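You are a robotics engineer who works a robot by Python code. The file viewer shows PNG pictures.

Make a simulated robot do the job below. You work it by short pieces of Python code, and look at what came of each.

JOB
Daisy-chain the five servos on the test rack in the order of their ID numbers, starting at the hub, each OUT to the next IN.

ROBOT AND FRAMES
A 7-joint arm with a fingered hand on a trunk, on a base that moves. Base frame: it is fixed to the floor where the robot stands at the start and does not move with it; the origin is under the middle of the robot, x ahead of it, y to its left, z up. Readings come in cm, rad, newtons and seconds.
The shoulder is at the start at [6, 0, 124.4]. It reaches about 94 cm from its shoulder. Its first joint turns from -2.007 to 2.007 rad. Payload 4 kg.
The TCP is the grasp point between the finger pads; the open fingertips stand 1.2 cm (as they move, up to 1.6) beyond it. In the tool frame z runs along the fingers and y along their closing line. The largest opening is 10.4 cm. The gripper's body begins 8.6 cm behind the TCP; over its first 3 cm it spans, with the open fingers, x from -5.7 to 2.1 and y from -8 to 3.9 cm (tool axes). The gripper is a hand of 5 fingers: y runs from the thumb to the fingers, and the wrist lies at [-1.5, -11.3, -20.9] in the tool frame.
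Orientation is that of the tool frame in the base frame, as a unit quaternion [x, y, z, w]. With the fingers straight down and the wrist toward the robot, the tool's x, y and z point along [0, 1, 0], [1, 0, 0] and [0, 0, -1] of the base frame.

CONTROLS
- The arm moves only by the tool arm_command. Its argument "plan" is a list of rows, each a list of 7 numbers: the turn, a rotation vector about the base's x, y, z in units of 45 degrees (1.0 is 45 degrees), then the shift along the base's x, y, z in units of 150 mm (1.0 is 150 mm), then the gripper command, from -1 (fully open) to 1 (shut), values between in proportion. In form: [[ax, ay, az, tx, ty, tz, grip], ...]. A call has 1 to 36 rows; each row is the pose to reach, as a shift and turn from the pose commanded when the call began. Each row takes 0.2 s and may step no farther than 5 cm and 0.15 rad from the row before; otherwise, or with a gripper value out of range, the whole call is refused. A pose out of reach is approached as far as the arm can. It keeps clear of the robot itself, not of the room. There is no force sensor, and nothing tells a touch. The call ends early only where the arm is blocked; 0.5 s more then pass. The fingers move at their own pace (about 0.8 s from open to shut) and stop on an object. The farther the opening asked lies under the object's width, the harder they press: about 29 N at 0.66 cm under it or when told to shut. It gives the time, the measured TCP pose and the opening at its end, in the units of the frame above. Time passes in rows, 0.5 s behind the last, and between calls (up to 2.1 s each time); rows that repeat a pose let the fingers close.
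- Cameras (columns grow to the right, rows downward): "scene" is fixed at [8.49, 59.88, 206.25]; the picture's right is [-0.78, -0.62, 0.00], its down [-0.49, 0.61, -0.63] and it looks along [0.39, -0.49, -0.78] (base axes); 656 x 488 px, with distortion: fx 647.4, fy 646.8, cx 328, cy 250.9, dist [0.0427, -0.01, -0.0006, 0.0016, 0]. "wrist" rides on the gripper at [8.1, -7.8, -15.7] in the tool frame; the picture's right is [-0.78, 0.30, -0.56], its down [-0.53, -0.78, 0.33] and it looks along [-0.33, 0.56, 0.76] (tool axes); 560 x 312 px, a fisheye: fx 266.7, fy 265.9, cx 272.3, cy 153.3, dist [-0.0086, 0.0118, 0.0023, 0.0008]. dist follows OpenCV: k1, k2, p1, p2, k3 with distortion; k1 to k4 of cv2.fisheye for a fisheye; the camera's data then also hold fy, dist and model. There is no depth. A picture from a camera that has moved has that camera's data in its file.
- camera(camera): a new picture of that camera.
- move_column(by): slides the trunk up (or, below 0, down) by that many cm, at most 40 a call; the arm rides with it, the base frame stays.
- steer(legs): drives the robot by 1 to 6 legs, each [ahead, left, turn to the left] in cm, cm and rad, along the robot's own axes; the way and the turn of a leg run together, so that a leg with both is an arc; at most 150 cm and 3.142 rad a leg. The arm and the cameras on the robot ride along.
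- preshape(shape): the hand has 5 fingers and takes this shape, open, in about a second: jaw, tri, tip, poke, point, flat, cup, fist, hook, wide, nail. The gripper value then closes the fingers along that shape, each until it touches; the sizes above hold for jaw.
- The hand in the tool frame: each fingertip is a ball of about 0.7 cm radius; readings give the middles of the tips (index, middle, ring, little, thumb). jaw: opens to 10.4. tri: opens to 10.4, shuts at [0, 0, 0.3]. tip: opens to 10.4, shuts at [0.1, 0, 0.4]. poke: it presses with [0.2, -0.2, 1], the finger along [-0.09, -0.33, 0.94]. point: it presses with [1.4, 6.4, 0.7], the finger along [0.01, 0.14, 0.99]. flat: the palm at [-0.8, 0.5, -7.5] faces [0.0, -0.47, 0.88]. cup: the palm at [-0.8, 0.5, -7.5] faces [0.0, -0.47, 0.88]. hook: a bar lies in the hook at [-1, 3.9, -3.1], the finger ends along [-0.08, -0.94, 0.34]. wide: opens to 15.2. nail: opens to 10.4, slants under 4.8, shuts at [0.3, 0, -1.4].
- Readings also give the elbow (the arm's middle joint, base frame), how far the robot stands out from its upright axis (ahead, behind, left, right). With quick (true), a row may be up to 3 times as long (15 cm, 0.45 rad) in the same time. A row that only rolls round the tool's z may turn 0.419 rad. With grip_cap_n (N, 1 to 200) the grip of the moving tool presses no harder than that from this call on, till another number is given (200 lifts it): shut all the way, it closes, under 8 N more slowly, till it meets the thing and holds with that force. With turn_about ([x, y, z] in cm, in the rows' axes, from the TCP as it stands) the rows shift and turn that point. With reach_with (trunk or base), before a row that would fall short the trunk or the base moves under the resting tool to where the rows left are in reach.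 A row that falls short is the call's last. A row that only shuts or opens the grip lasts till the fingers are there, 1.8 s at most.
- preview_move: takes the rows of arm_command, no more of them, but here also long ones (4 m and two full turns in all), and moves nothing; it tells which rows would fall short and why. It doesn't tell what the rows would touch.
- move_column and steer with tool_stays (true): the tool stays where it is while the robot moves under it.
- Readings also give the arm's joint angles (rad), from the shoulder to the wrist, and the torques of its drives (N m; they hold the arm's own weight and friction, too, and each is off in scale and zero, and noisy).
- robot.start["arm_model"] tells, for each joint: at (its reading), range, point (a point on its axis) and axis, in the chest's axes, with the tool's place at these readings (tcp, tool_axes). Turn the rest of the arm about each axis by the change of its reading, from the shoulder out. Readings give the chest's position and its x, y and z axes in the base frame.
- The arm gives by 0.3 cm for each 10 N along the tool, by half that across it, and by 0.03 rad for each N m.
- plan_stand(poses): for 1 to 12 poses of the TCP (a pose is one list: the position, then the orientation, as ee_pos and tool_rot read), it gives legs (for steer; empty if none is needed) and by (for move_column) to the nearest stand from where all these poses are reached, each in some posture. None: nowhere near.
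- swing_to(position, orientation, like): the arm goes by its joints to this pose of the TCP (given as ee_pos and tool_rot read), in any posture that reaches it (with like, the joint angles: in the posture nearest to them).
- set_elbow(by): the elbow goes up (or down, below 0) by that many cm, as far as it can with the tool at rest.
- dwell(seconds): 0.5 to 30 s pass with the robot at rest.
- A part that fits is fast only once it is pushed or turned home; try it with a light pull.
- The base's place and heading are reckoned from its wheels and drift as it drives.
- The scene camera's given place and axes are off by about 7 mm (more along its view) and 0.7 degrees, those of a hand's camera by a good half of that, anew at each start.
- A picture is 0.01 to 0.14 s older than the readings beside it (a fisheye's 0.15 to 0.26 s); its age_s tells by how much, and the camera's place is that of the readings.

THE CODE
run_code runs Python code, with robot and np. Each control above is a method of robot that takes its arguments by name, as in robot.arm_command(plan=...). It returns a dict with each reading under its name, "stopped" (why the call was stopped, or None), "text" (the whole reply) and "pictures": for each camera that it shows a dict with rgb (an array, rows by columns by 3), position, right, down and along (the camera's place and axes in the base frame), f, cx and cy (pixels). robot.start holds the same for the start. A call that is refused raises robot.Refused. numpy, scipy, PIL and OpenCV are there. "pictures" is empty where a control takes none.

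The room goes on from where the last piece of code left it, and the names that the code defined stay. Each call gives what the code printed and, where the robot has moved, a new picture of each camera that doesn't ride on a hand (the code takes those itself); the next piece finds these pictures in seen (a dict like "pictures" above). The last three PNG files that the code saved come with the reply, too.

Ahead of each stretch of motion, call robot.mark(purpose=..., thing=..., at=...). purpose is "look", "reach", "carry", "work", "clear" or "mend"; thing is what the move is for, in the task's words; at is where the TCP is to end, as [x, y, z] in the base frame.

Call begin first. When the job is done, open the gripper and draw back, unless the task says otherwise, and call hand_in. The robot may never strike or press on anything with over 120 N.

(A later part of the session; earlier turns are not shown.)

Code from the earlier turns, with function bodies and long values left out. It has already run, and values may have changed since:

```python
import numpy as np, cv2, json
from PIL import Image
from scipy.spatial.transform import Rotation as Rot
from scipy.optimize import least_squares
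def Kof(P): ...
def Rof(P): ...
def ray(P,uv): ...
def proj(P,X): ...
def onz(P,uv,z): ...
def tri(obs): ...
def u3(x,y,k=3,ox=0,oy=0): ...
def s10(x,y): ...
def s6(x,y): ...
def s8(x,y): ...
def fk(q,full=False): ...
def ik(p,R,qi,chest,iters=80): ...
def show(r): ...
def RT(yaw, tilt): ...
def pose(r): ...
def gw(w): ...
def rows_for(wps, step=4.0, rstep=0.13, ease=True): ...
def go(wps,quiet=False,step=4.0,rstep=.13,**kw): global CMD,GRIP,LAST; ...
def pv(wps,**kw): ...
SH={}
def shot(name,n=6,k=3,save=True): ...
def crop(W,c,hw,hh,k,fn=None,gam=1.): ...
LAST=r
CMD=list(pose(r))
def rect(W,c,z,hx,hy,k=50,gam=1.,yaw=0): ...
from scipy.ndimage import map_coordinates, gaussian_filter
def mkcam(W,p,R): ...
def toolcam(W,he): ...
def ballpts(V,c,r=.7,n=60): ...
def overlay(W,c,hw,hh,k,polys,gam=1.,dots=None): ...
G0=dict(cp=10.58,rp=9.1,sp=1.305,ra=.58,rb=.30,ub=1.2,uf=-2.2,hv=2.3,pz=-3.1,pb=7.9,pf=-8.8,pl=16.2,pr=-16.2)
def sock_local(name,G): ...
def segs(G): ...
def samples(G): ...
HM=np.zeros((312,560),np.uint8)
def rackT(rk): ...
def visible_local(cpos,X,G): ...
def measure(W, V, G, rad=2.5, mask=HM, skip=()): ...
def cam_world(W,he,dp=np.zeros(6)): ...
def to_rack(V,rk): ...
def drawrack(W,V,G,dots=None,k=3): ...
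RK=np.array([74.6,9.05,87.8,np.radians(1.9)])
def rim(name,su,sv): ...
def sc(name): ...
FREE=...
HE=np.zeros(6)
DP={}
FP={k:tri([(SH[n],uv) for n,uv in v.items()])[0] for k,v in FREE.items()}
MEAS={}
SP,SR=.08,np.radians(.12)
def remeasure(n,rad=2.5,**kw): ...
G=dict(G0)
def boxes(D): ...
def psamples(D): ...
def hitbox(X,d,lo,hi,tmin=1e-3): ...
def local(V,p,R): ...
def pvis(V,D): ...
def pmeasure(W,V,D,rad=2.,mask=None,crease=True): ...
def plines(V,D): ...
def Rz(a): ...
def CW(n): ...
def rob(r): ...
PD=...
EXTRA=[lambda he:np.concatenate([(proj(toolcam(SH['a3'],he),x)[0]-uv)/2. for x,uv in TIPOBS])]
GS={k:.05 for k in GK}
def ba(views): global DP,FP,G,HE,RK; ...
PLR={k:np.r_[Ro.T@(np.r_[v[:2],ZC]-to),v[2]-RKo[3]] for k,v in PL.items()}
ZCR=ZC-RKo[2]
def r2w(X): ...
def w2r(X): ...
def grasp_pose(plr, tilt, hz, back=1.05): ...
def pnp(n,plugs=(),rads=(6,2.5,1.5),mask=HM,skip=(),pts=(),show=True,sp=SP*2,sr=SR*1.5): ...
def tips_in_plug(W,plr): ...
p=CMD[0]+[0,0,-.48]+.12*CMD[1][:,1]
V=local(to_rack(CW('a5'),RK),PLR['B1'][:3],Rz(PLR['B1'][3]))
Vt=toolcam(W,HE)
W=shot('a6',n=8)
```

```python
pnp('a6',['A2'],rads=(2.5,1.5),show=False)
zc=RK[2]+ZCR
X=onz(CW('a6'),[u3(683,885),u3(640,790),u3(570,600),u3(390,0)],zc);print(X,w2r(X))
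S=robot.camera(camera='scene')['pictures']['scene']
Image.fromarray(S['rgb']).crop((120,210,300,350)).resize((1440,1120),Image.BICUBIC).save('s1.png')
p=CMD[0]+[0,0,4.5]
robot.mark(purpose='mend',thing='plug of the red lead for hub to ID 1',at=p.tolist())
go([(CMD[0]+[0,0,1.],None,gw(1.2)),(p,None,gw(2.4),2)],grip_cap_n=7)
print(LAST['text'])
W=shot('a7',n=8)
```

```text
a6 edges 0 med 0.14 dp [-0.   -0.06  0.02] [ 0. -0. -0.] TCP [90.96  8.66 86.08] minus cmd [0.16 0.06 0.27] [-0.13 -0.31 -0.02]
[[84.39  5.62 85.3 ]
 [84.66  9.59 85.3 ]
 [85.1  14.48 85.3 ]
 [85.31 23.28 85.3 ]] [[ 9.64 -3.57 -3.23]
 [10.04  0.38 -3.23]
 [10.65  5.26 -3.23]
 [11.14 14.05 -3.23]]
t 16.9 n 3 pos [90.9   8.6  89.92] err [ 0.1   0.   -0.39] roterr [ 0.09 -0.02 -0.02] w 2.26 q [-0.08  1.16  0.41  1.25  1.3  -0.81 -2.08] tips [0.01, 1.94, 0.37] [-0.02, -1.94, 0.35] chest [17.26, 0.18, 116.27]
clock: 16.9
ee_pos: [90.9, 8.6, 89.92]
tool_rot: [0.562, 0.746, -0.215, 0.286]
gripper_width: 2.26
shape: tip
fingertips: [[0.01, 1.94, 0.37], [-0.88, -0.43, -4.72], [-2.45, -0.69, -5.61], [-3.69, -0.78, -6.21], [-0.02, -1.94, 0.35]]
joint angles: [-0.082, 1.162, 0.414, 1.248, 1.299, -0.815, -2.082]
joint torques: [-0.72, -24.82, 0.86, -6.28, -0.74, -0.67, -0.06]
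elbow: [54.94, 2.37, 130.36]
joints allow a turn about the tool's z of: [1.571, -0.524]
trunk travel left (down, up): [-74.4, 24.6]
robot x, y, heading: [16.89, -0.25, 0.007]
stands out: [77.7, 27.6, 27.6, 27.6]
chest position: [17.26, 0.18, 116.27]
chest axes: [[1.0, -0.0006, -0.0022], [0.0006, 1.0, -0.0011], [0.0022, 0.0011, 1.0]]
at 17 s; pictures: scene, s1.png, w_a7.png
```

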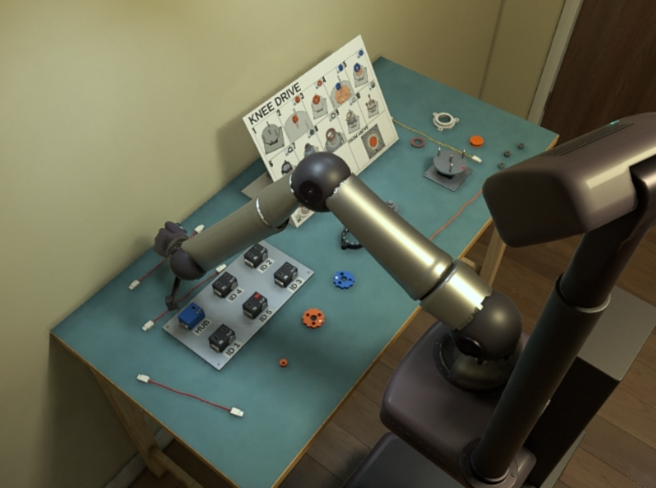

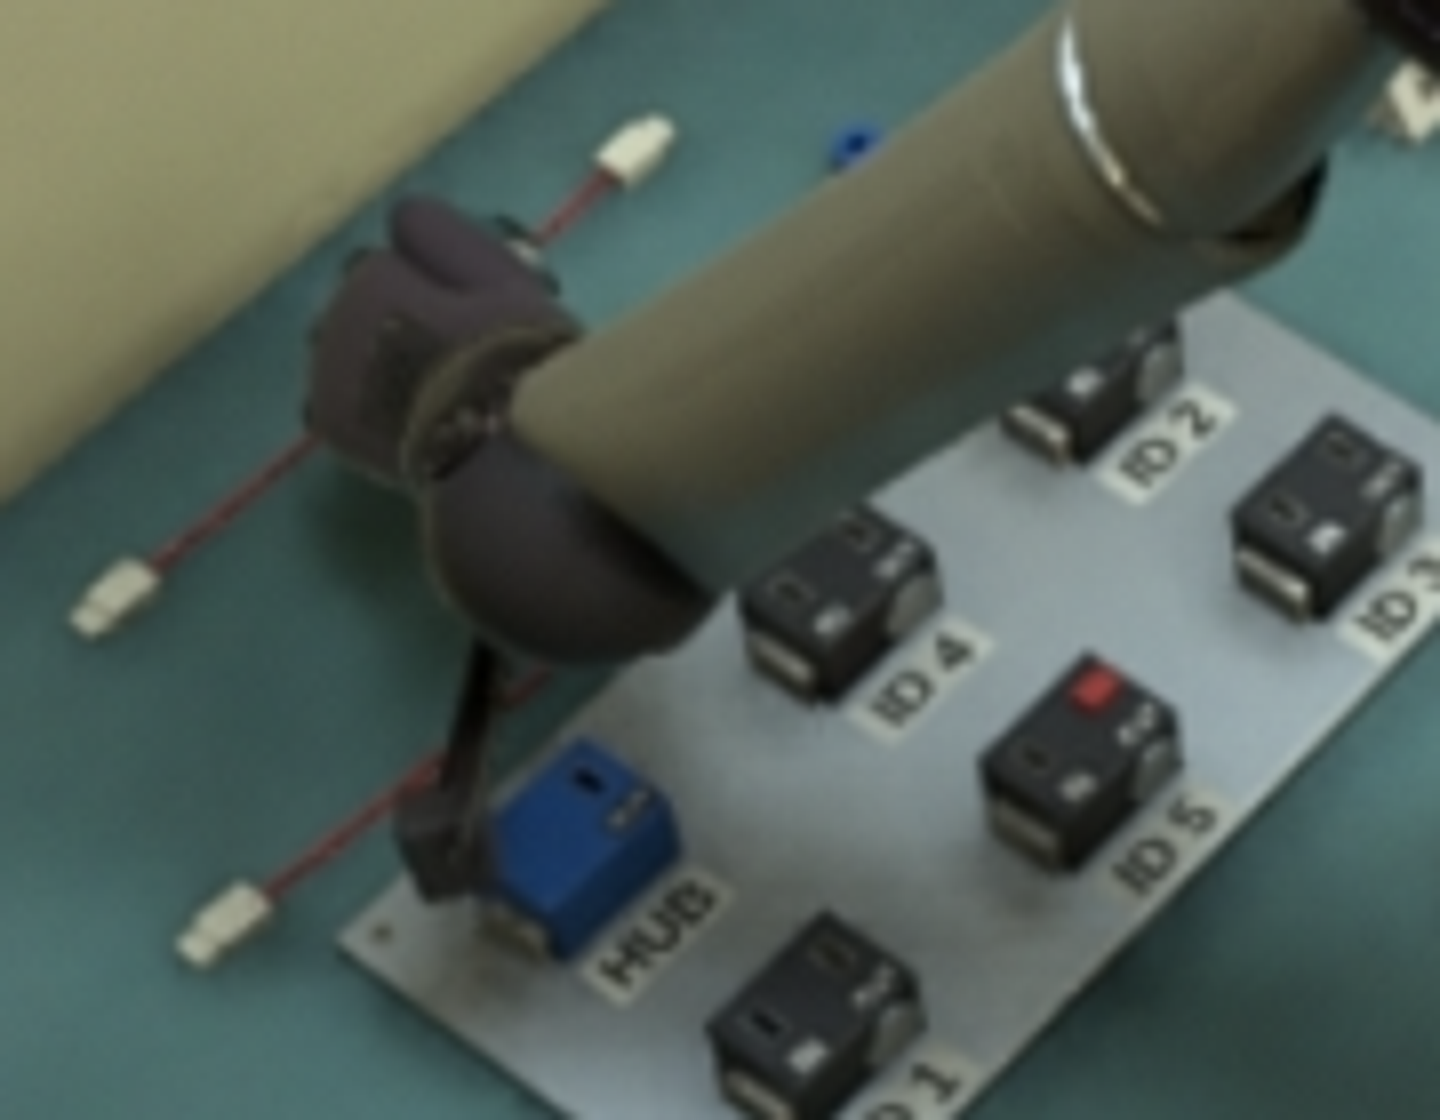

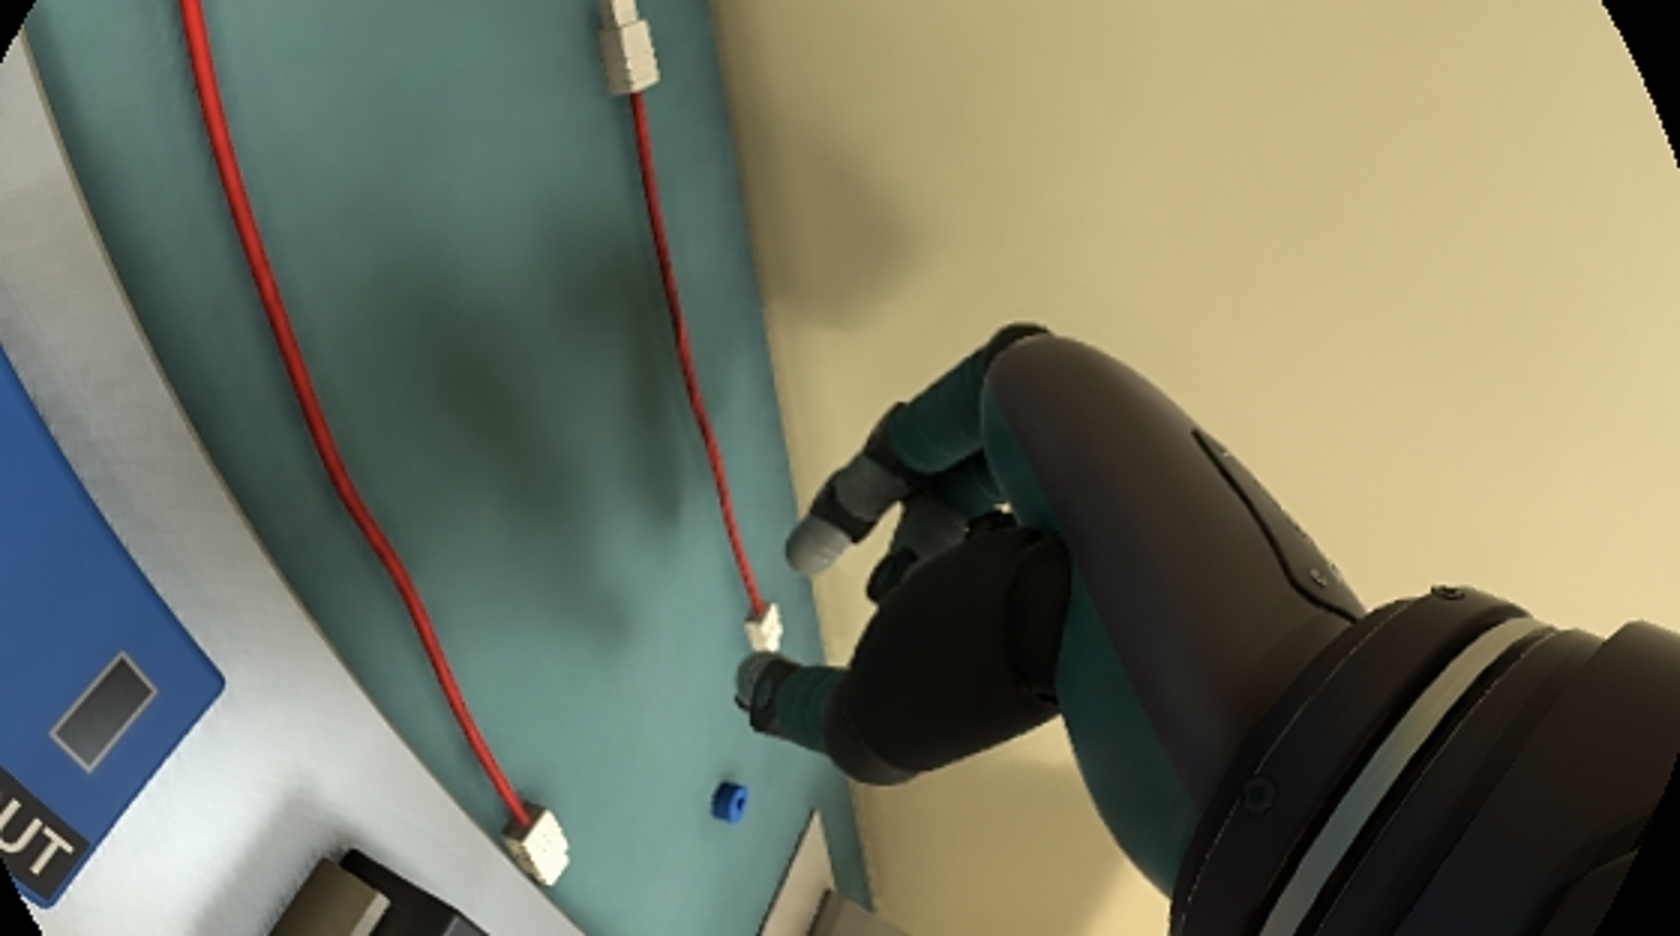

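```python
G['br']=.12;G0['br']=.12;GS['br']=.1;GK=list(G)
_X,_T,_TY,_NM=samples(G);_OUT=np.cross([0,0,1.],_T);_TOP=_TY=='top'
def Xb(X,V,g):
    d=V['position']-X;e=np.arctan2(d[:,2],-(d*_OUT).sum(1));e=np.clip(e,0,np.pi/2)
    return X-_OUT*(_TOP*g['br']*(1-np.tan(e/2)))[:,None]
import inspect
_samples=samples
def measure(W,V,G,rad=2.5,mask=HM,skip=()):
    X,T,ty,nm=samples(G);X=Xb(X,V,G);uv=proj(V,X);t2=proj(V,X+.01*T)-uv;t2/=np.linalg.norm(t2,axis=1)[:,None];n2=np.c_[-t2[:,1],t2[:,0]]
    H,Wd=W['rgb'].shape[:2]
    ok=(uv[:,0]>4)&(uv[:,0]<Wd-5)&(uv[:,1]>4)&(uv[:,1]<H-5)&(((X-V['position'])@V['along'])>0)&visible_local(V['position'],X,G)&~np.isin(nm,skip)
    if V['model']=='fisheye': ok&=np.hypot(uv[:,0]-272,uv[:,1]-153)<292
    ii=np.clip(np.round(np.nan_to_num(uv)).astype(int),0,[Wd-1,H-1])
    if mask is not None: ok&=mask[ii[:,1],ii[:,0]]==0
    facing=((V['position']-X)*_OUT).sum(1)
    ok&=~((ty=='top')&(facing>-.5));ok&=~((ty=='plate')&(facing>0))
    img=gaussian_filter(W['rgb'].astype(float),(.5,.5,0));s=np.arange(-rad-2,rad+2.01,.1)
    idx=[];pts=[];nn=[]
    for i in np.where(ok)[0]:
        pr=0
        for o in(-.7,0,.7):
            q=uv[i]+np.outer(s,n2[i])+o*t2[i]
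            pr=pr+np.stack([map_coordinates(img[...,c],[q[:,1],q[:,0]],order=1,mode='nearest') for c in range(3)],1)/3
        if (pr[:,0]>1.45*pr[:,2]+25).any(): continue
        pr=gaussian_filter(pr,(3,0));f=np.zeros(len(s))
        if ty[i]=='ridge':
            g=pr[:,0];h=10 if np.linalg.norm(X[i]-V['position'])>14 else 16
            a=g[20:-20];l=g[20-h:len(s)-20-h];r=g[20+h:len(s)-20+h];f[20:-20]=2*a-l-r;j=np.argmax(f)
            if j<=20 or j>=len(s)-21 or min(g[j]-g[j-h],g[j]-g[j+h])<3: continue
        else:
            f[20:-20]=np.linalg.norm(pr[25:-15]-pr[15:-25],axis=1);j=np.argmax(f)
            if f[j]<10 or j<=20 or j>=len(s)-21: continue
        idx.append(i);pts.append(uv[i]+s[j]*n2[i]);nn.append(n2[i])
    return np.array(idx,int),np.array(pts).reshape(-1,2),np.array(nn).reshape(-1,2)
def pnp(n,plugs=(),rads=(5,2.5,1.5),mask=HM,skip=(),pts=(),show=True,sp=SP*2,sr=SR*1.5):
    W=SH[n];dp=DP.get(n,np.zeros(6));X=samples(G)[0];XP=list(psamples(PD))[0]
    def VV(dp): return to_rack(cam_world(W,HE,dp),RK)
    if len(pts):
        dp=least_squares(lambda d:np.concatenate([d[:3]/sp,d[3:]/sr]+[(proj(VV(d),x)[0]-uv)/.7 for x,uv in pts]),dp).x
    for rad in rads:
        V=VV(dp);m=measure(W,V,G,rad,mask,skip)
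        mp=[pmeasure(W,local(V,PLR[k][:3],Rz(PLR[k][3])),PD,min(rad,2.5)) for k in plugs]
        def res(d):
            V=VV(d);R=[d[:3]/sp,d[3:]/sr];sg=max(.4,rad/4)
            if len(m[0]): R.append(rob(((proj(V,Xb(X,V,G)[m[0]])-m[1])*m[2]).sum(1)/sg)*.8)
            for k,q in zip(plugs,mp):
                if len(q[0]): R.append(rob(((proj(local(V,PLR[k][:3],Rz(PLR[k][3])),XP[q[0]])-q[1])*q[2]).sum(1)/sg)*.6)
            return np.concatenate(R)
        s=least_squares(res,dp,x_scale='jac');dp=s.x
    DP[n]=dp;MEAS[n]=m
    Rt=Rot.from_rotvec(dp[3:]).as_matrix()@W['tR'];W['vp'],W['vR']=W['tp']+dp[:3],Rt
    print(n,'edges',len(m[0]),'med',round(np.median(np.abs(s.fun[6:]))*.5,2) if len(s.fun)>6 else None,'dp',dp[:3],np.degrees(dp[3:]),'TCP',W['vp'],'minus cmd',W['vp']-W['cmd'][0],np.degrees(Rot.from_matrix(Rt@W['cmd'][1].T).as_rotvec()))
    if show:
        V=VV(dp);im=drawrack(W,V,G,np.vstack([m[1]]+[q[1] for q in mp]));Image.fromarray(im).save('d.png')
def ba(views):
    global HE,RK,G,DP,FP
    fk_=list(FREE);nG=len(GK)
    x0=np.r_[HE,RK,[G[k] for k in GK],np.concatenate([DP.get(n,np.zeros(6)) for n in views]),np.concatenate([FP[k] for k in fk_])]
    def unpack(x):
        o=10+nG
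        return x[:6],x[6:10],dict(zip(GK,x[10:o])),{n:x[o+6*i:o+6*i+6] for i,n in enumerate(views)},{k:x[o+6*len(views)+3*i:o+6*len(views)+3*i+3] for i,k in enumerate(fk_)}
    def res(x,info=False):
        he,rk,g,dp,fp=unpack(x);R=[he[:3]/.3,he[3:]/np.radians(.45),np.array([(g[k]-G0[k])/GS[k] for k in GK])]+[f(he) for f in EXTRA];X=samples(g)[0]
        for n in views:
            Vw=cam_world(SH[n],he,dp[n]);V=to_rack(Vw,rk);R+=[dp[n][:3]/SP,dp[n][3:]/SR]
            for k in fk_:
                if n in FREE[k]: R.append((proj(Vw,fp[k])[0]-FREE[k][n])/.7)
            if n in MEAS and len(MEAS[n][0]):
                idx,pts,nn=MEAS[n];e=((proj(V,Xb(X,V,g)[idx])-pts)*nn).sum(1);R.append(rob(e/.4)*.8)
                if info: print(n,len(e),'med',round(np.median(np.abs(e)),3),'dp',dp[n][:3],np.degrees(dp[n][3:]))
        return np.concatenate(R)
    s=least_squares(res,x0,x_scale='jac',max_nfev=12)
    HE,RK,G,dp,FP=unpack(s.x);DP.update(dp);res(s.x,True)
    sd=np.sqrt(np.diag(np.linalg.inv(s.jac.T@s.jac)))
    print('HE',HE[:3],np.degrees(HE[3:]),'sd',sd[:3],np.degrees(sd[3:6]));print('RK',RK[:3],np.degrees(RK[3]),'sd',sd[6:9]);print({k:round(float(v),3) for k,v in G.items()})
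pnp('a7',['A2'],pts=[(rim('hubO',1,1)(G),u3(123,652)),(rim('hubO',1,-1)(G),u3(157,691)),(rim('hubO',-1,1)(G),u3(50,735)),(rim('hubO',-1,-1)(G),u3(89,772))],rads=(2.5,1.5))
FREE['A2cord'].update(a4=u3(772,75),a7=u3(636,92));FREE['blue'].update(a7=u3(738,802));FREE['signc'].update(a7=u3(815,810),a4=u3(883,822))
VIEWS=['a1','a2','a3','a4','a7']
for it in range(2):
    for n in VIEWS: remeasure(n,2)
    ba(VIEWS)
print(FP)
```

```text
a7 edges 64 med 0.17 dp [-0.16 -0.07 -0.03] [-0.09 -0.12  0.1 ] TCP [90.74  8.53 89.89] minus cmd [-0.06 -0.06 -0.42] [ 0.   -0.14  0.08]
a1 306 med 0.079 dp [-0.05  0.    0.03] [ 0.12  0.04 -0.16]
a2 237 med 0.077 dp [ 0.09 -0.08 -0.05] [-0.02  0.   -0.04]
a3 65 med 0.053 dp [ 0.08  0.11 -0.06] [-0.02 -0.04  0.08]
a4 48 med 0.118 dp [ 0.02 -0.03  0.12] [-0.04  0.08  0.08]
a7 64 med 0.061 dp [-0.14 -0.01 -0.03] [-0.06  0.02  0.03]
HE [-0.1  -0.08 -0.43] [-0.4  -0.24 -0.09] sd [0.07 0.1  0.11] [0.11 0.09 0.18]
RK [74.67  8.85 88.5 ] 1.9668535161327225 sd [0.11 0.08 0.1 ]
{'cp': 10.498, 'rp': 9.002, 'sp': 1.299, 'ra': 0.559, 'rb': 0.292, 'ub': 1.298, 'uf': -2.108, 'hv': 2.321, 'pz': -2.869, 'pb': 7.994, 'pf': -8.825, 'pl': 15.858, 'pr': -15.881, 'br': 0.205}
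a1 307 med 0.101 dp [-0.05 -0.    0.03] [ 0.13  0.04 -0.17]
a2 236 med 0.099 dp [ 0.09 -0.08 -0.05] [-0.01  0.   -0.05]
a3 65 med 0.073 dp [ 0.08  0.12 -0.06] [-0.01 -0.06  0.07]
a4 50 med 0.148 dp [ 0.02 -0.03  0.11] [-0.06  0.1   0.1 ]
a7 65 med 0.097 dp [-0.14 -0.01 -0.03] [-0.07  0.03  0.04]
HE [-0.1  -0.09 -0.43] [-0.41 -0.26 -0.13] sd [0.07 0.1  0.11] [0.11 0.09 0.18]
RK [74.67  8.85 88.51] 2.0004206080612392 sd [0.11 0.08 0.1 ]
{'cp': 10.498, 'rp': 9.002, 'sp': 1.299, 'ra': 0.558, 'rb': 0.292, 'ub': 1.296, 'uf': -2.108, 'hv': 2.321, 'pz': -2.867, 'pb': 7.995, 'pf': -8.824, 'pl': 15.856, 'pr': -15.881, 'br': 0.206}
{'blue': array([91.34, -3.94, 85.6 ]), 'A1cord': array([96.5 ,  1.43, 85.23]), 'A2cord': array([95.79, 20.14, 85.16]), 'B1cord': array([90.6 ,  8.89, 85.27]), 'signc': array([ 97.64, -15.23,  85.11]), 'signtop': array([ 93.54, -15.31, 111.37])}
at 17 s; pictures: d.png
```

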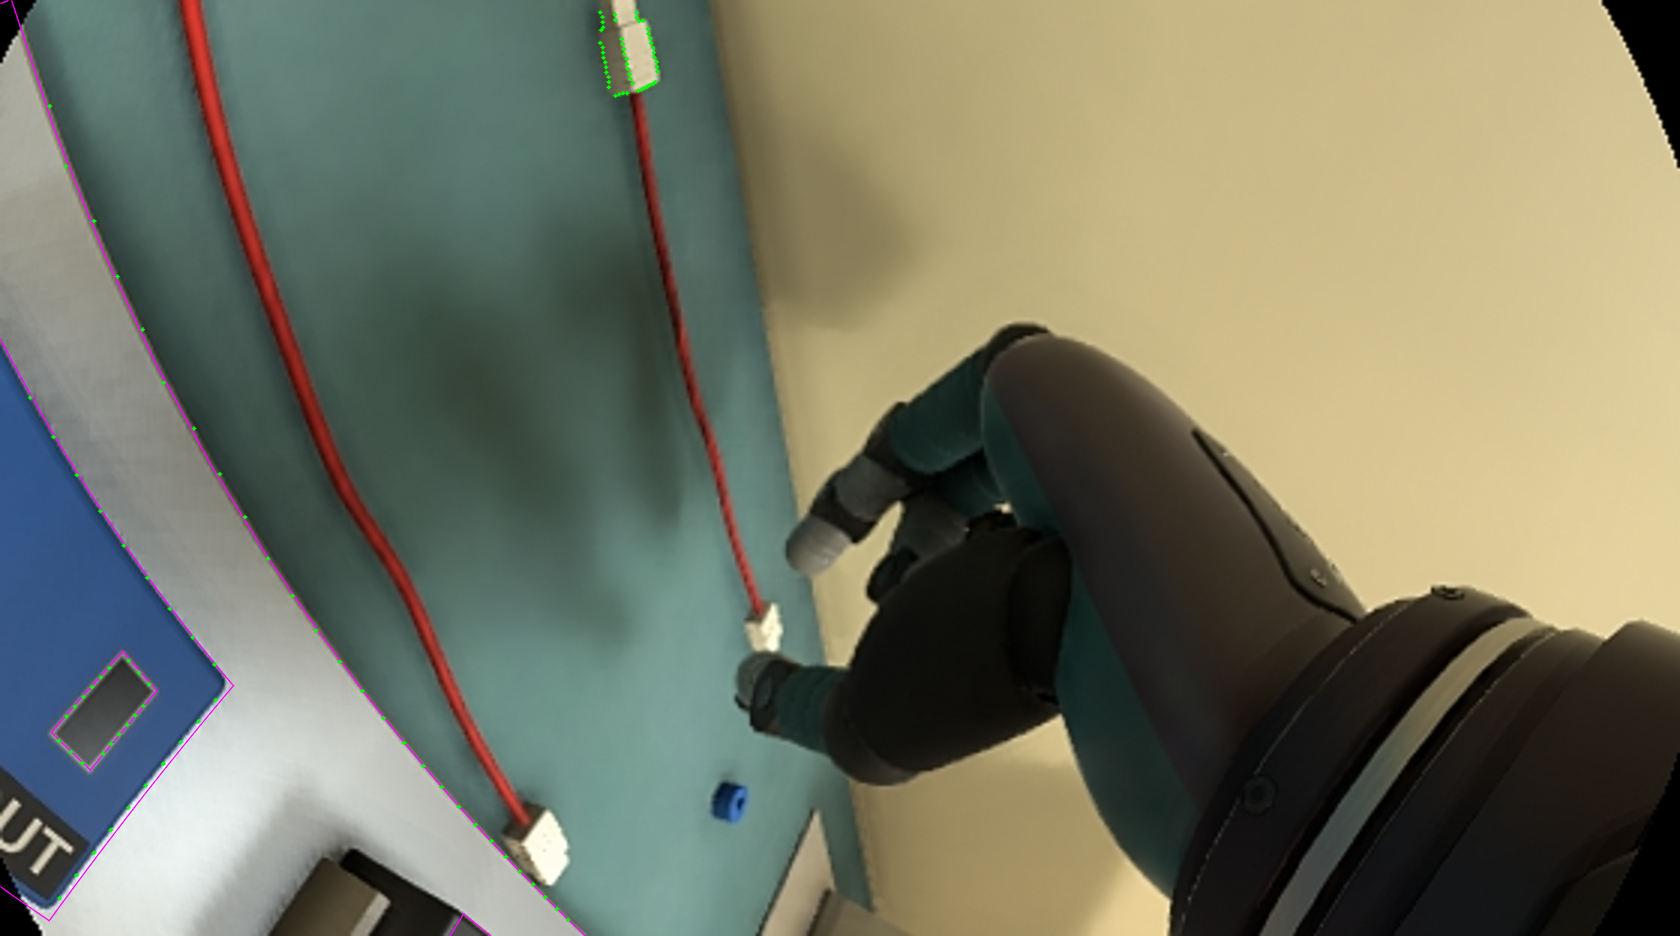

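```python
def CRk(n): return to_rack(CW(n),RK)
OBS=[('B1','a1'),('B1','a2'),('B1','a3'),('B1','a4'),('A1','a1'),('A2','a2'),('A2','a3'),('A2','a4'),('A2','a7'),('B2','a2'),('C1','a2')]
for rad in(1.5,1.):
    M=[pmeasure(SH[n],local(CRk(n),np.r_[PLR[k][:2],ZCR],Rz(PLR[k][3])),PD,rad) for k,n in OBS]
    def res(x):
        D=dict(zip(PD,x[:6]));X=list(psamples(D))[0];pl=dict(zip(PLR,x[7:].reshape(-1,3)));R=[]
        for (k,n),(idx,pts,nn) in zip(OBS,M):
            V=local(CRk(n),np.r_[pl[k][:2],x[6]],Rz(pl[k][2]));R.append(rob(((proj(V,X[idx])-pts)*nn).sum(1)/.4))
        return np.concatenate(R)
    s=least_squares(res,np.r_[list(PD.values()),ZCR,np.ravel([v[[0,1,3]] for v in PLR.values()])])
    PD=dict(zip(PD,s.x[:6]));ZCR=s.x[6];PLR={k:np.r_[v[:2],ZCR,v[2]] for k,v in zip(PLR,s.x[7:].reshape(-1,3))}
    print({k:round(float(v),3) for k,v in PD.items()},ZCR,np.median(np.abs(s.fun))*.4)
print(PLR, 'table',RK[2]+ZCR-PD['h'])
TIPC=np.array([0,0,.36])
p,R=grasp_pose(PLR['A1'],40,1.2,back=.95);print(p)
wp=[(p+[0,0,2],R,None,4),(p,R,gw(2.2),1.)]
pv(wp)
robot.mark(purpose='reach',thing='plug of the red lead for hub to ID 1',at=p.tolist())
go(wp);print(LAST['joint torques'])
W=shot('b1',n=8,save=False)
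pnp('b1',['A1','A2'])
print('tips (along nose, across, height over table)',tips_in_plug(W,PLR['A1']))
V=local(CRk('b1'),PLR['A1'][:3],Rz(PLR['A1'][3]));Vt=toolcam(W,HE)
Image.fromarray(overlay(W,(262,205),40,42,14,plines(V,PD)+[ballpts(Vt,W['tips'][i]) for i in(0,4)],gam=.6)).save('c1.png')
```

```text
{'L': 1.641, 'w': 0.612, 'h': 0.332, 'nl': 0.732, 'nw': 0.475, 'nh': 0.186} -3.293486911494166 0.1524487364134346
{'L': 1.642, 'w': 0.614, 'h': 0.33, 'nl': 0.732, 'nw': 0.478, 'nh': 0.188} -3.296463821291571 0.16274147254578533
{'B1': array([16.4 , -2.11, -3.3 , -1.33]), 'A1': array([21.66, -9.82, -3.3 , -1.58]), 'A2': array([21.42, 12.3 , -3.3 ,  1.6 ]), 'B2': array([10.61, 19.26, -3.3 ,  1.84]), 'C1': array([ 2.68, 26.72, -3.3 ,  0.29])} table 84.878938856129
[96.62  0.98 86.35]
5 every row is in reach
fingertips at the last pose, as now bent (base frame): [[98.5, 0.8, 85.9], [96.1, 3.3, 90.4], [95.8, 2.7, 92.1], [95.7, 2.1, 93.3], [94.6, 0.7, 86.0]]
t 18.4 n 5 pos [96.54  1.03 86.27] err [-0.08  0.05 -0.08] roterr [ 0.16  0.09 -0.3 ] w 2.15 q [-0.04  1.41  0.43  0.81  1.49 -0.88 -2.28] tips [-0.01, 1.75, 0.37] [0.05, -1.91, 0.31] chest [17.29, 0.16, 116.27]
[-0.83, -26.03, 0.66, -7.02, -1.01, -0.09, 0.05]
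b1 edges 0 med 0.19 dp [ 0.13  0.06 -0.09] [-0.01 -0.    0.01] TCP [96.67  1.09 86.18] minus cmd [ 0.04  0.11 -0.18] [ 0.15  0.08 -0.29]
tips (along nose, across, height over table) [[-1.04  1.79  1.02]
 [-1.14 -1.87  1.03]]
at 18 s; pictures: scene, d.png, c1.png
```

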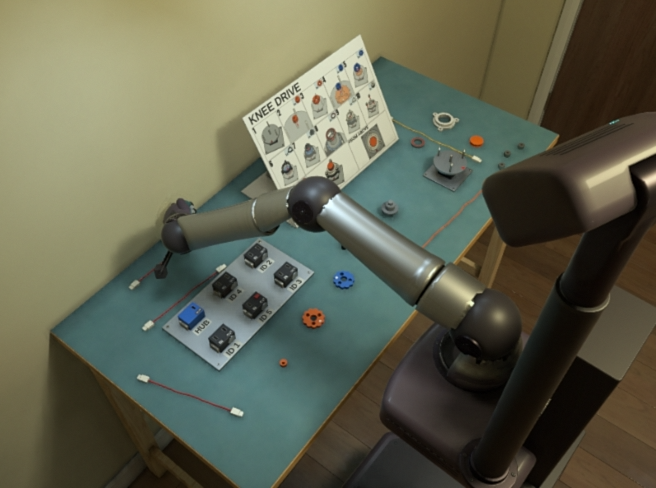

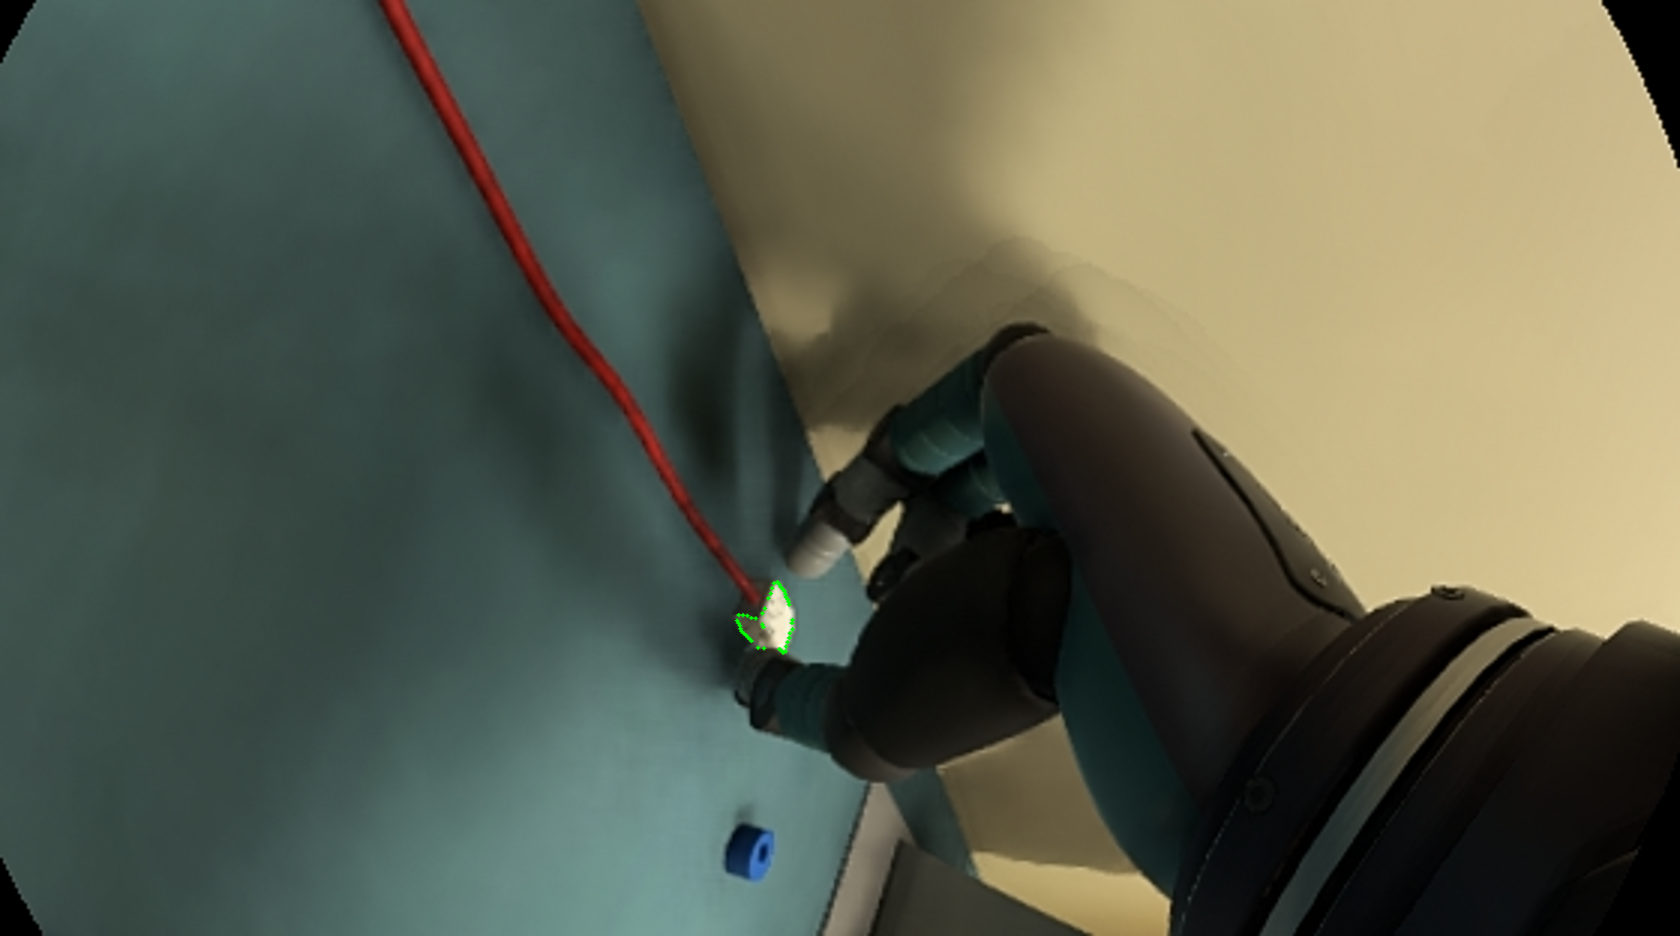

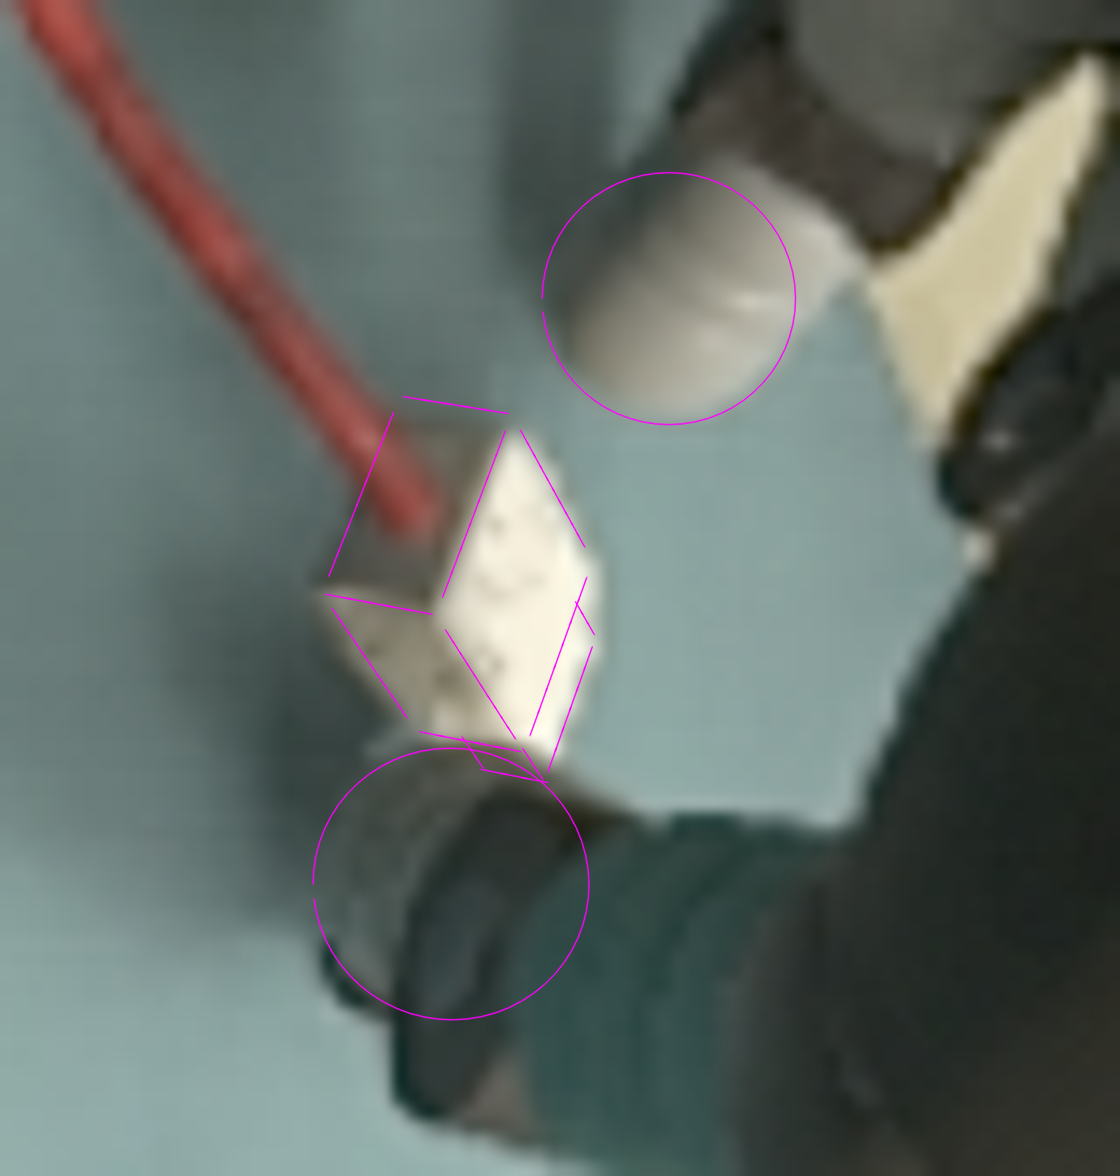

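```python
def jac_force(r,base):
    q=np.array(r['joint angles']);p,R,pts,axs=fk(q,True);J=np.cross(axs,p-pts)/100
    dt=np.array(r['joint torques'])-np.array(base)
    return -np.linalg.lstsq(J,dt,rcond=None)[0]
TQ=LAST['joint torques']
p=CMD[0]+[0,-.1,-.45]
go([(p,None,gw(1.7),.25),(None,None,None)]);print(LAST['joint torques'],jac_force(LAST,TQ))
W=shot('b2',n=8,save=False)
pnp('b2',['A1'],show=False)
print('tips (along nose, across, height over table)',tips_in_plug(W,PLR['A1']))
V=local(CRk('b2'),PLR['A1'][:3],Rz(PLR['A1'][3]));Vt=toolcam(W,HE)
Image.fromarray(overlay(W,(262,205),40,42,14,plines(V,PD)+[ballpts(Vt,W['tips'][i]) for i in(0,4)],gam=.6)).save('c1.png')
```

```text
t 19.6 n 3 pos [96.71  1.03 86.06] err [0.09 0.15 0.16] roterr [-0.05 -0.22 -0.19] w 1.77 q [-0.04  1.42  0.43  0.8   1.49 -0.87 -2.28] tips [0.11, 1.29, 0.31] [0.03, -1.07, 0.16] chest [17.22, 0.16, 116.27]
[-0.18, -21.25, 0.71, -3.22, 0.49, -0.22, 0.12] [6.15 0.56 4.32]
b2 edges 0 med 0.09 dp [-0.01  0.01 -0.03] [-0.  0.  0.] TCP [96.7   1.04 86.03] minus cmd [0.08 0.16 0.13] [-0.05 -0.22 -0.19]
tips (along nose, across, height over table) [[-1.12  1.37  0.85]
 [-1.16 -0.99  1.01]]
at 20 s; pictures: scene, c1.png
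```

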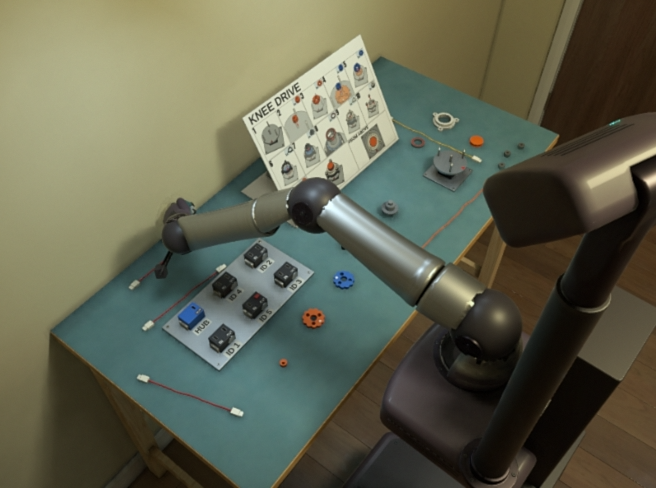

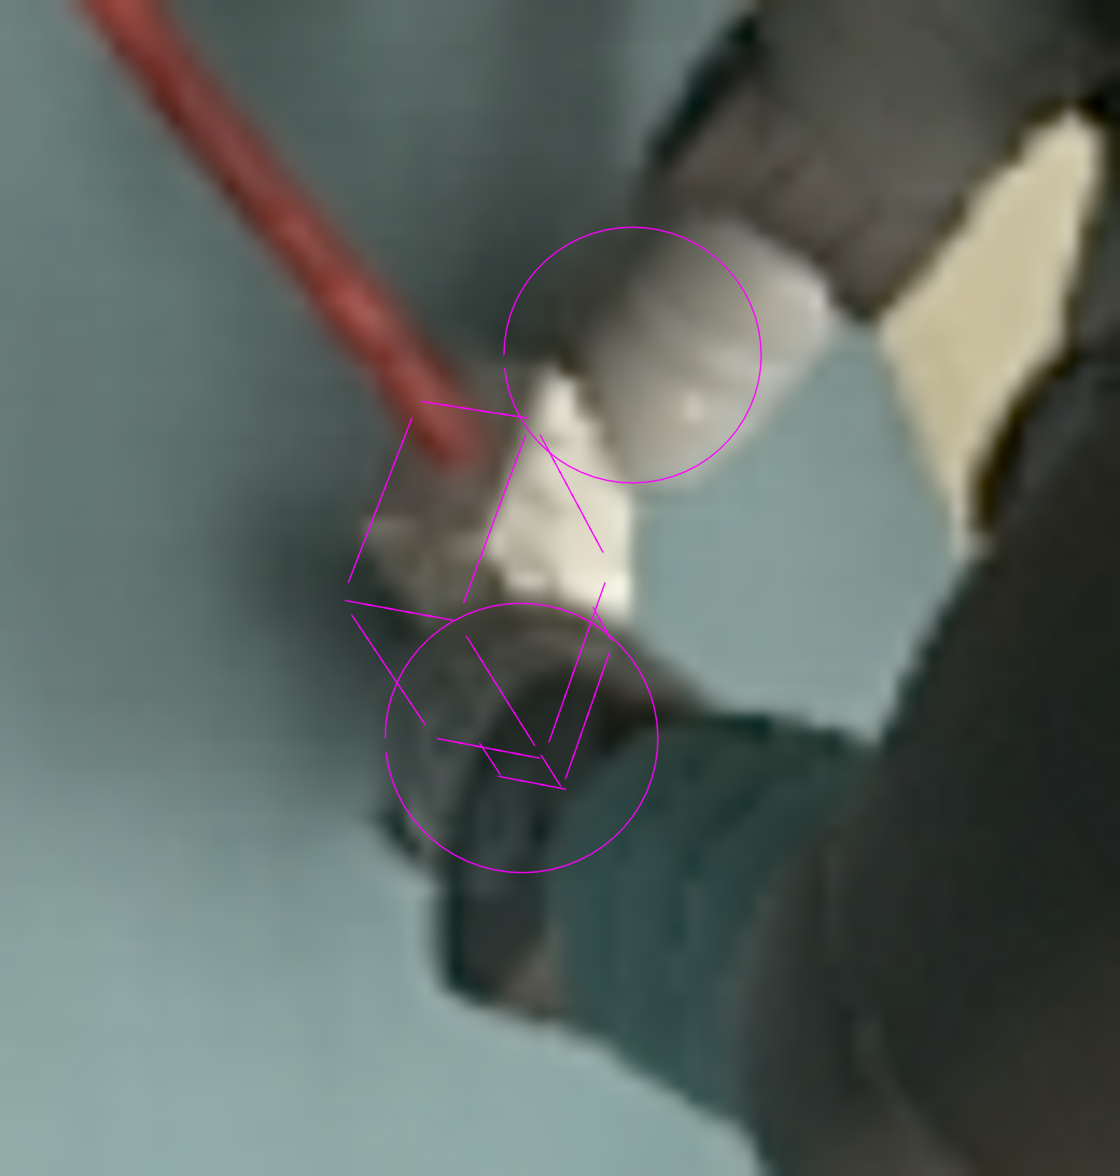

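```python
go([(None,None,1.)],grip_cap_n=6);print(LAST['joint torques'],jac_force(LAST,TQ))
W=shot('b3',n=4,save=False);im1=crop(W,(262,205),30,32,12,gam=.6)
p=CMD[0]+[0,0,2.4]
robot.mark(purpose='carry',thing='plug of the red lead to the hub OUT',at=p.tolist())
go([(p,None,None,.8)]);print(LAST['joint torques'],jac_force(LAST,TQ))
W=shot('b4',n=8);im2=crop(W,(262,205),30,32,12,gam=.6)
Image.fromarray(np.hstack([np.array(im1),np.array(im2)])).save('c1.png')
```

```text
t 20.5 n 1 pos [96.71  1.06 86.09] err [0.09 0.18 0.19] roterr [-0.02 -0.4  -0.21] w 1.41 q [-0.04  1.41  0.43  0.8   1.49 -0.87 -2.27] tips [0.16, 1.17, 0.3] [-0.02, -1.15, 0.18] chest [17.23, 0.16, 116.27]
[-0.22, -20.91, 0.64, -3.77, 0.48, -0.33, 0.13] [4.47 0.69 5.25]
t 21.6 n 3 pos [96.42  0.94 88.05] err [-0.2   0.06 -0.25] roterr [ 0.06 -0.12 -0.14] w 1.15 q [-0.03  1.36  0.44  0.84  1.5  -0.89 -2.29] tips [0.08, 1.21, 0.4] [-0.04, -1.13, 0.14] chest [17.27, 0.15, 116.27]
[-0.32, -27.34, 0.65, -6.56, -0.89, -0.41, -0.01] [ 4.01  0.39 -3.06]
at 22 s; pictures: scene, w_b4.png, c1.png
```

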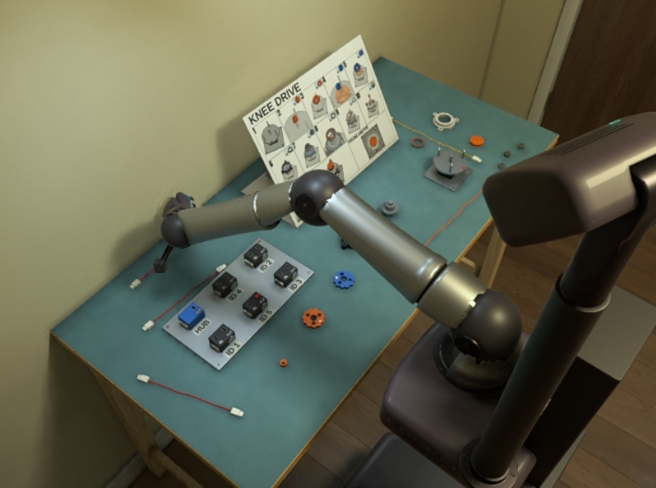

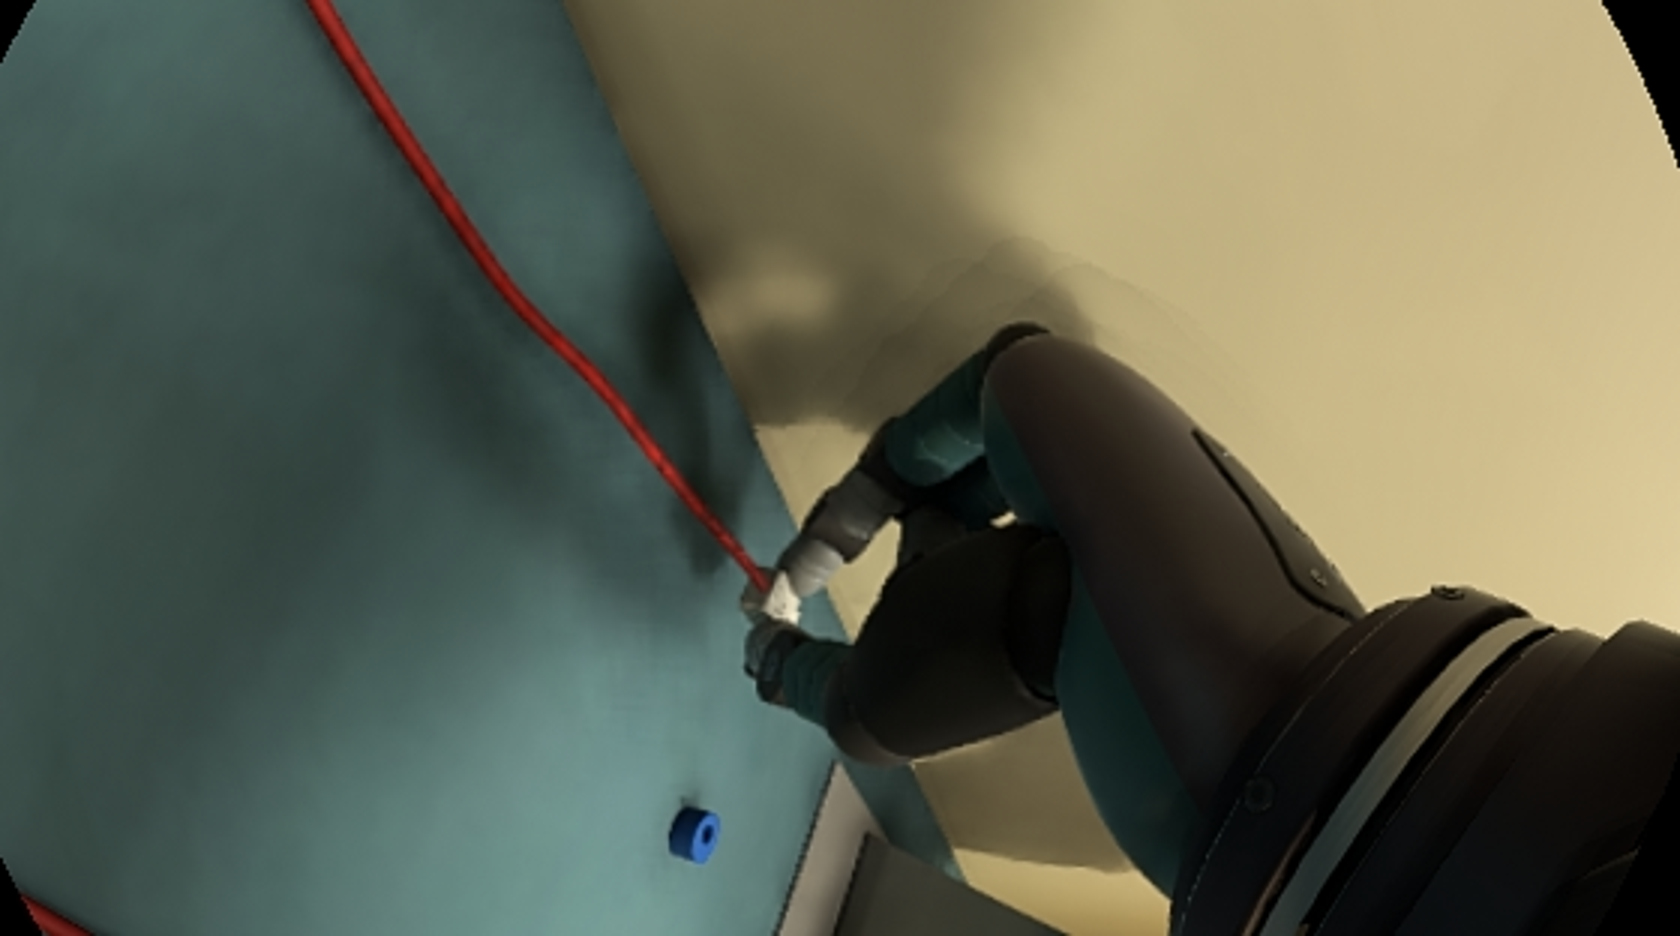

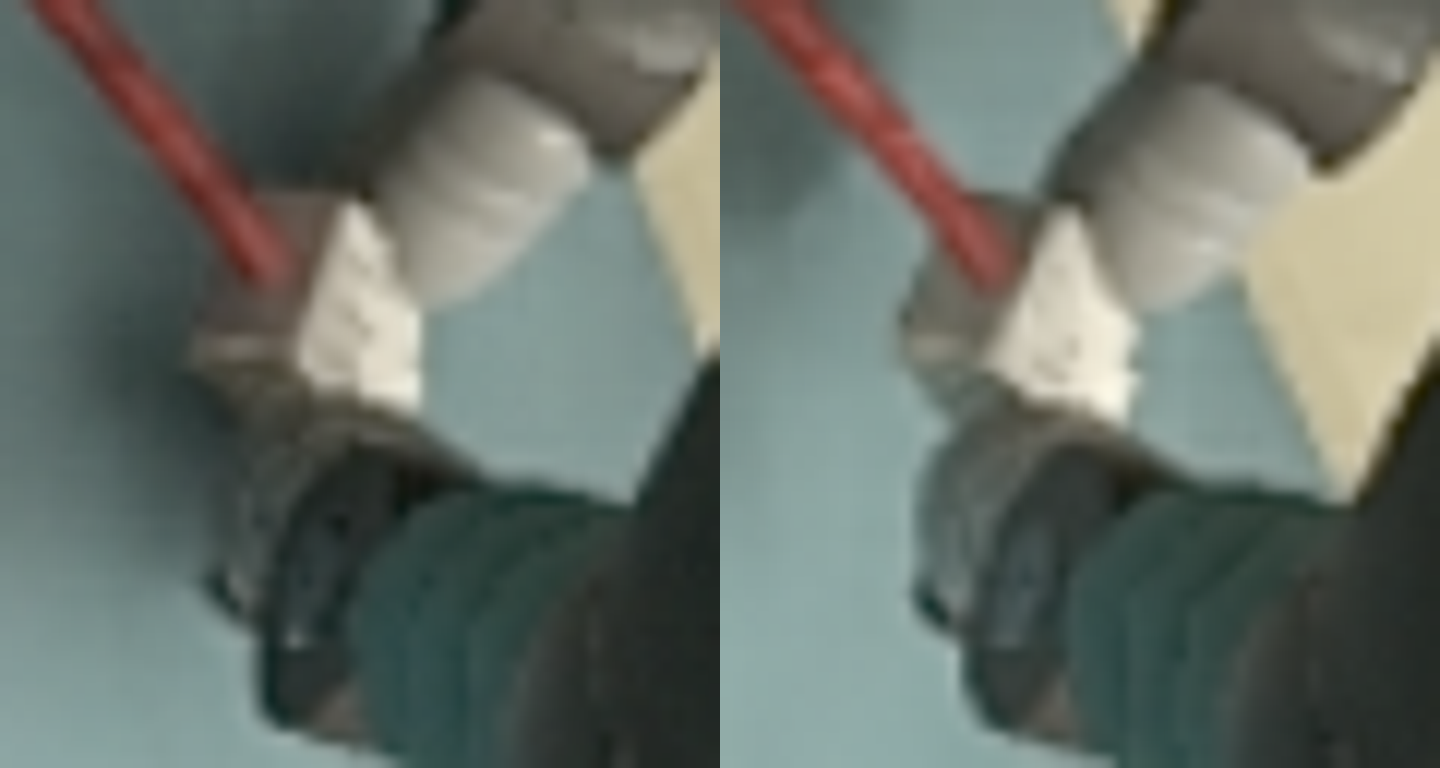

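```python
def sockw(n): return r2w(sock_local(n,G))
RY=np.degrees(RK[3])
s=sockw('hubO');print(s)
R=RT(RY,-50)
p=s+[0,-.5,3.6]
wp=[((94,2,91.5),RT(RY,22),None),((88,6,93.5),RT(RY,-8),None),((82,11.5,93.5),RT(RY,-35),None),(p,R,None)]
pv(wp,rstep=.11)
robot.mark(purpose='carry',thing='plug of the red lead to the hub OUT',at=p.tolist())
go(wp,rstep=.11)
W=shot('b5',n=8);crop(W,(262,205),40,42,14,'c1.png',gam=.7)
def sshot(n=6):
    a=[robot.camera(camera='scene')['pictures']['scene'] for i in range(n)];S=dict(a[-1]);S['rgb']=np.mean([x['rgb'].astype(float) for x in a[1:]],0);return S
S=sshot();crop(S,(190,295),65,55,10,'s1.png',gam=.8)
```

```text
[78.84 18.2  88.51]
16 every row is in reach
fingertips at the last pose, as now bent (base frame): [[80.0, 18.1, 91.8], [78.7, 13.0, 94.9], [78.4, 11.3, 94.0], [78.3, 10.3, 93.5], [77.6, 17.8, 91.8]]
t 25.3 n 16 pos [78.83 17.67 91.89] err [-0.01 -0.03 -0.22] roterr [ 0.09  0.12 -0.16] w 1.16 q [ 0.65  1.29  0.9   1.69  1.98  0.14 -2.17] tips [0.07, 1.14, 0.38] [-0.04, -1.13, 0.14] chest [17.24, 0.11, 116.64]
c1.png origin 222 163 k 14
s1.png origin 125 240 k 10
at 25 s; pictures: scene, w_b5.png, c1.png, s1.png
```

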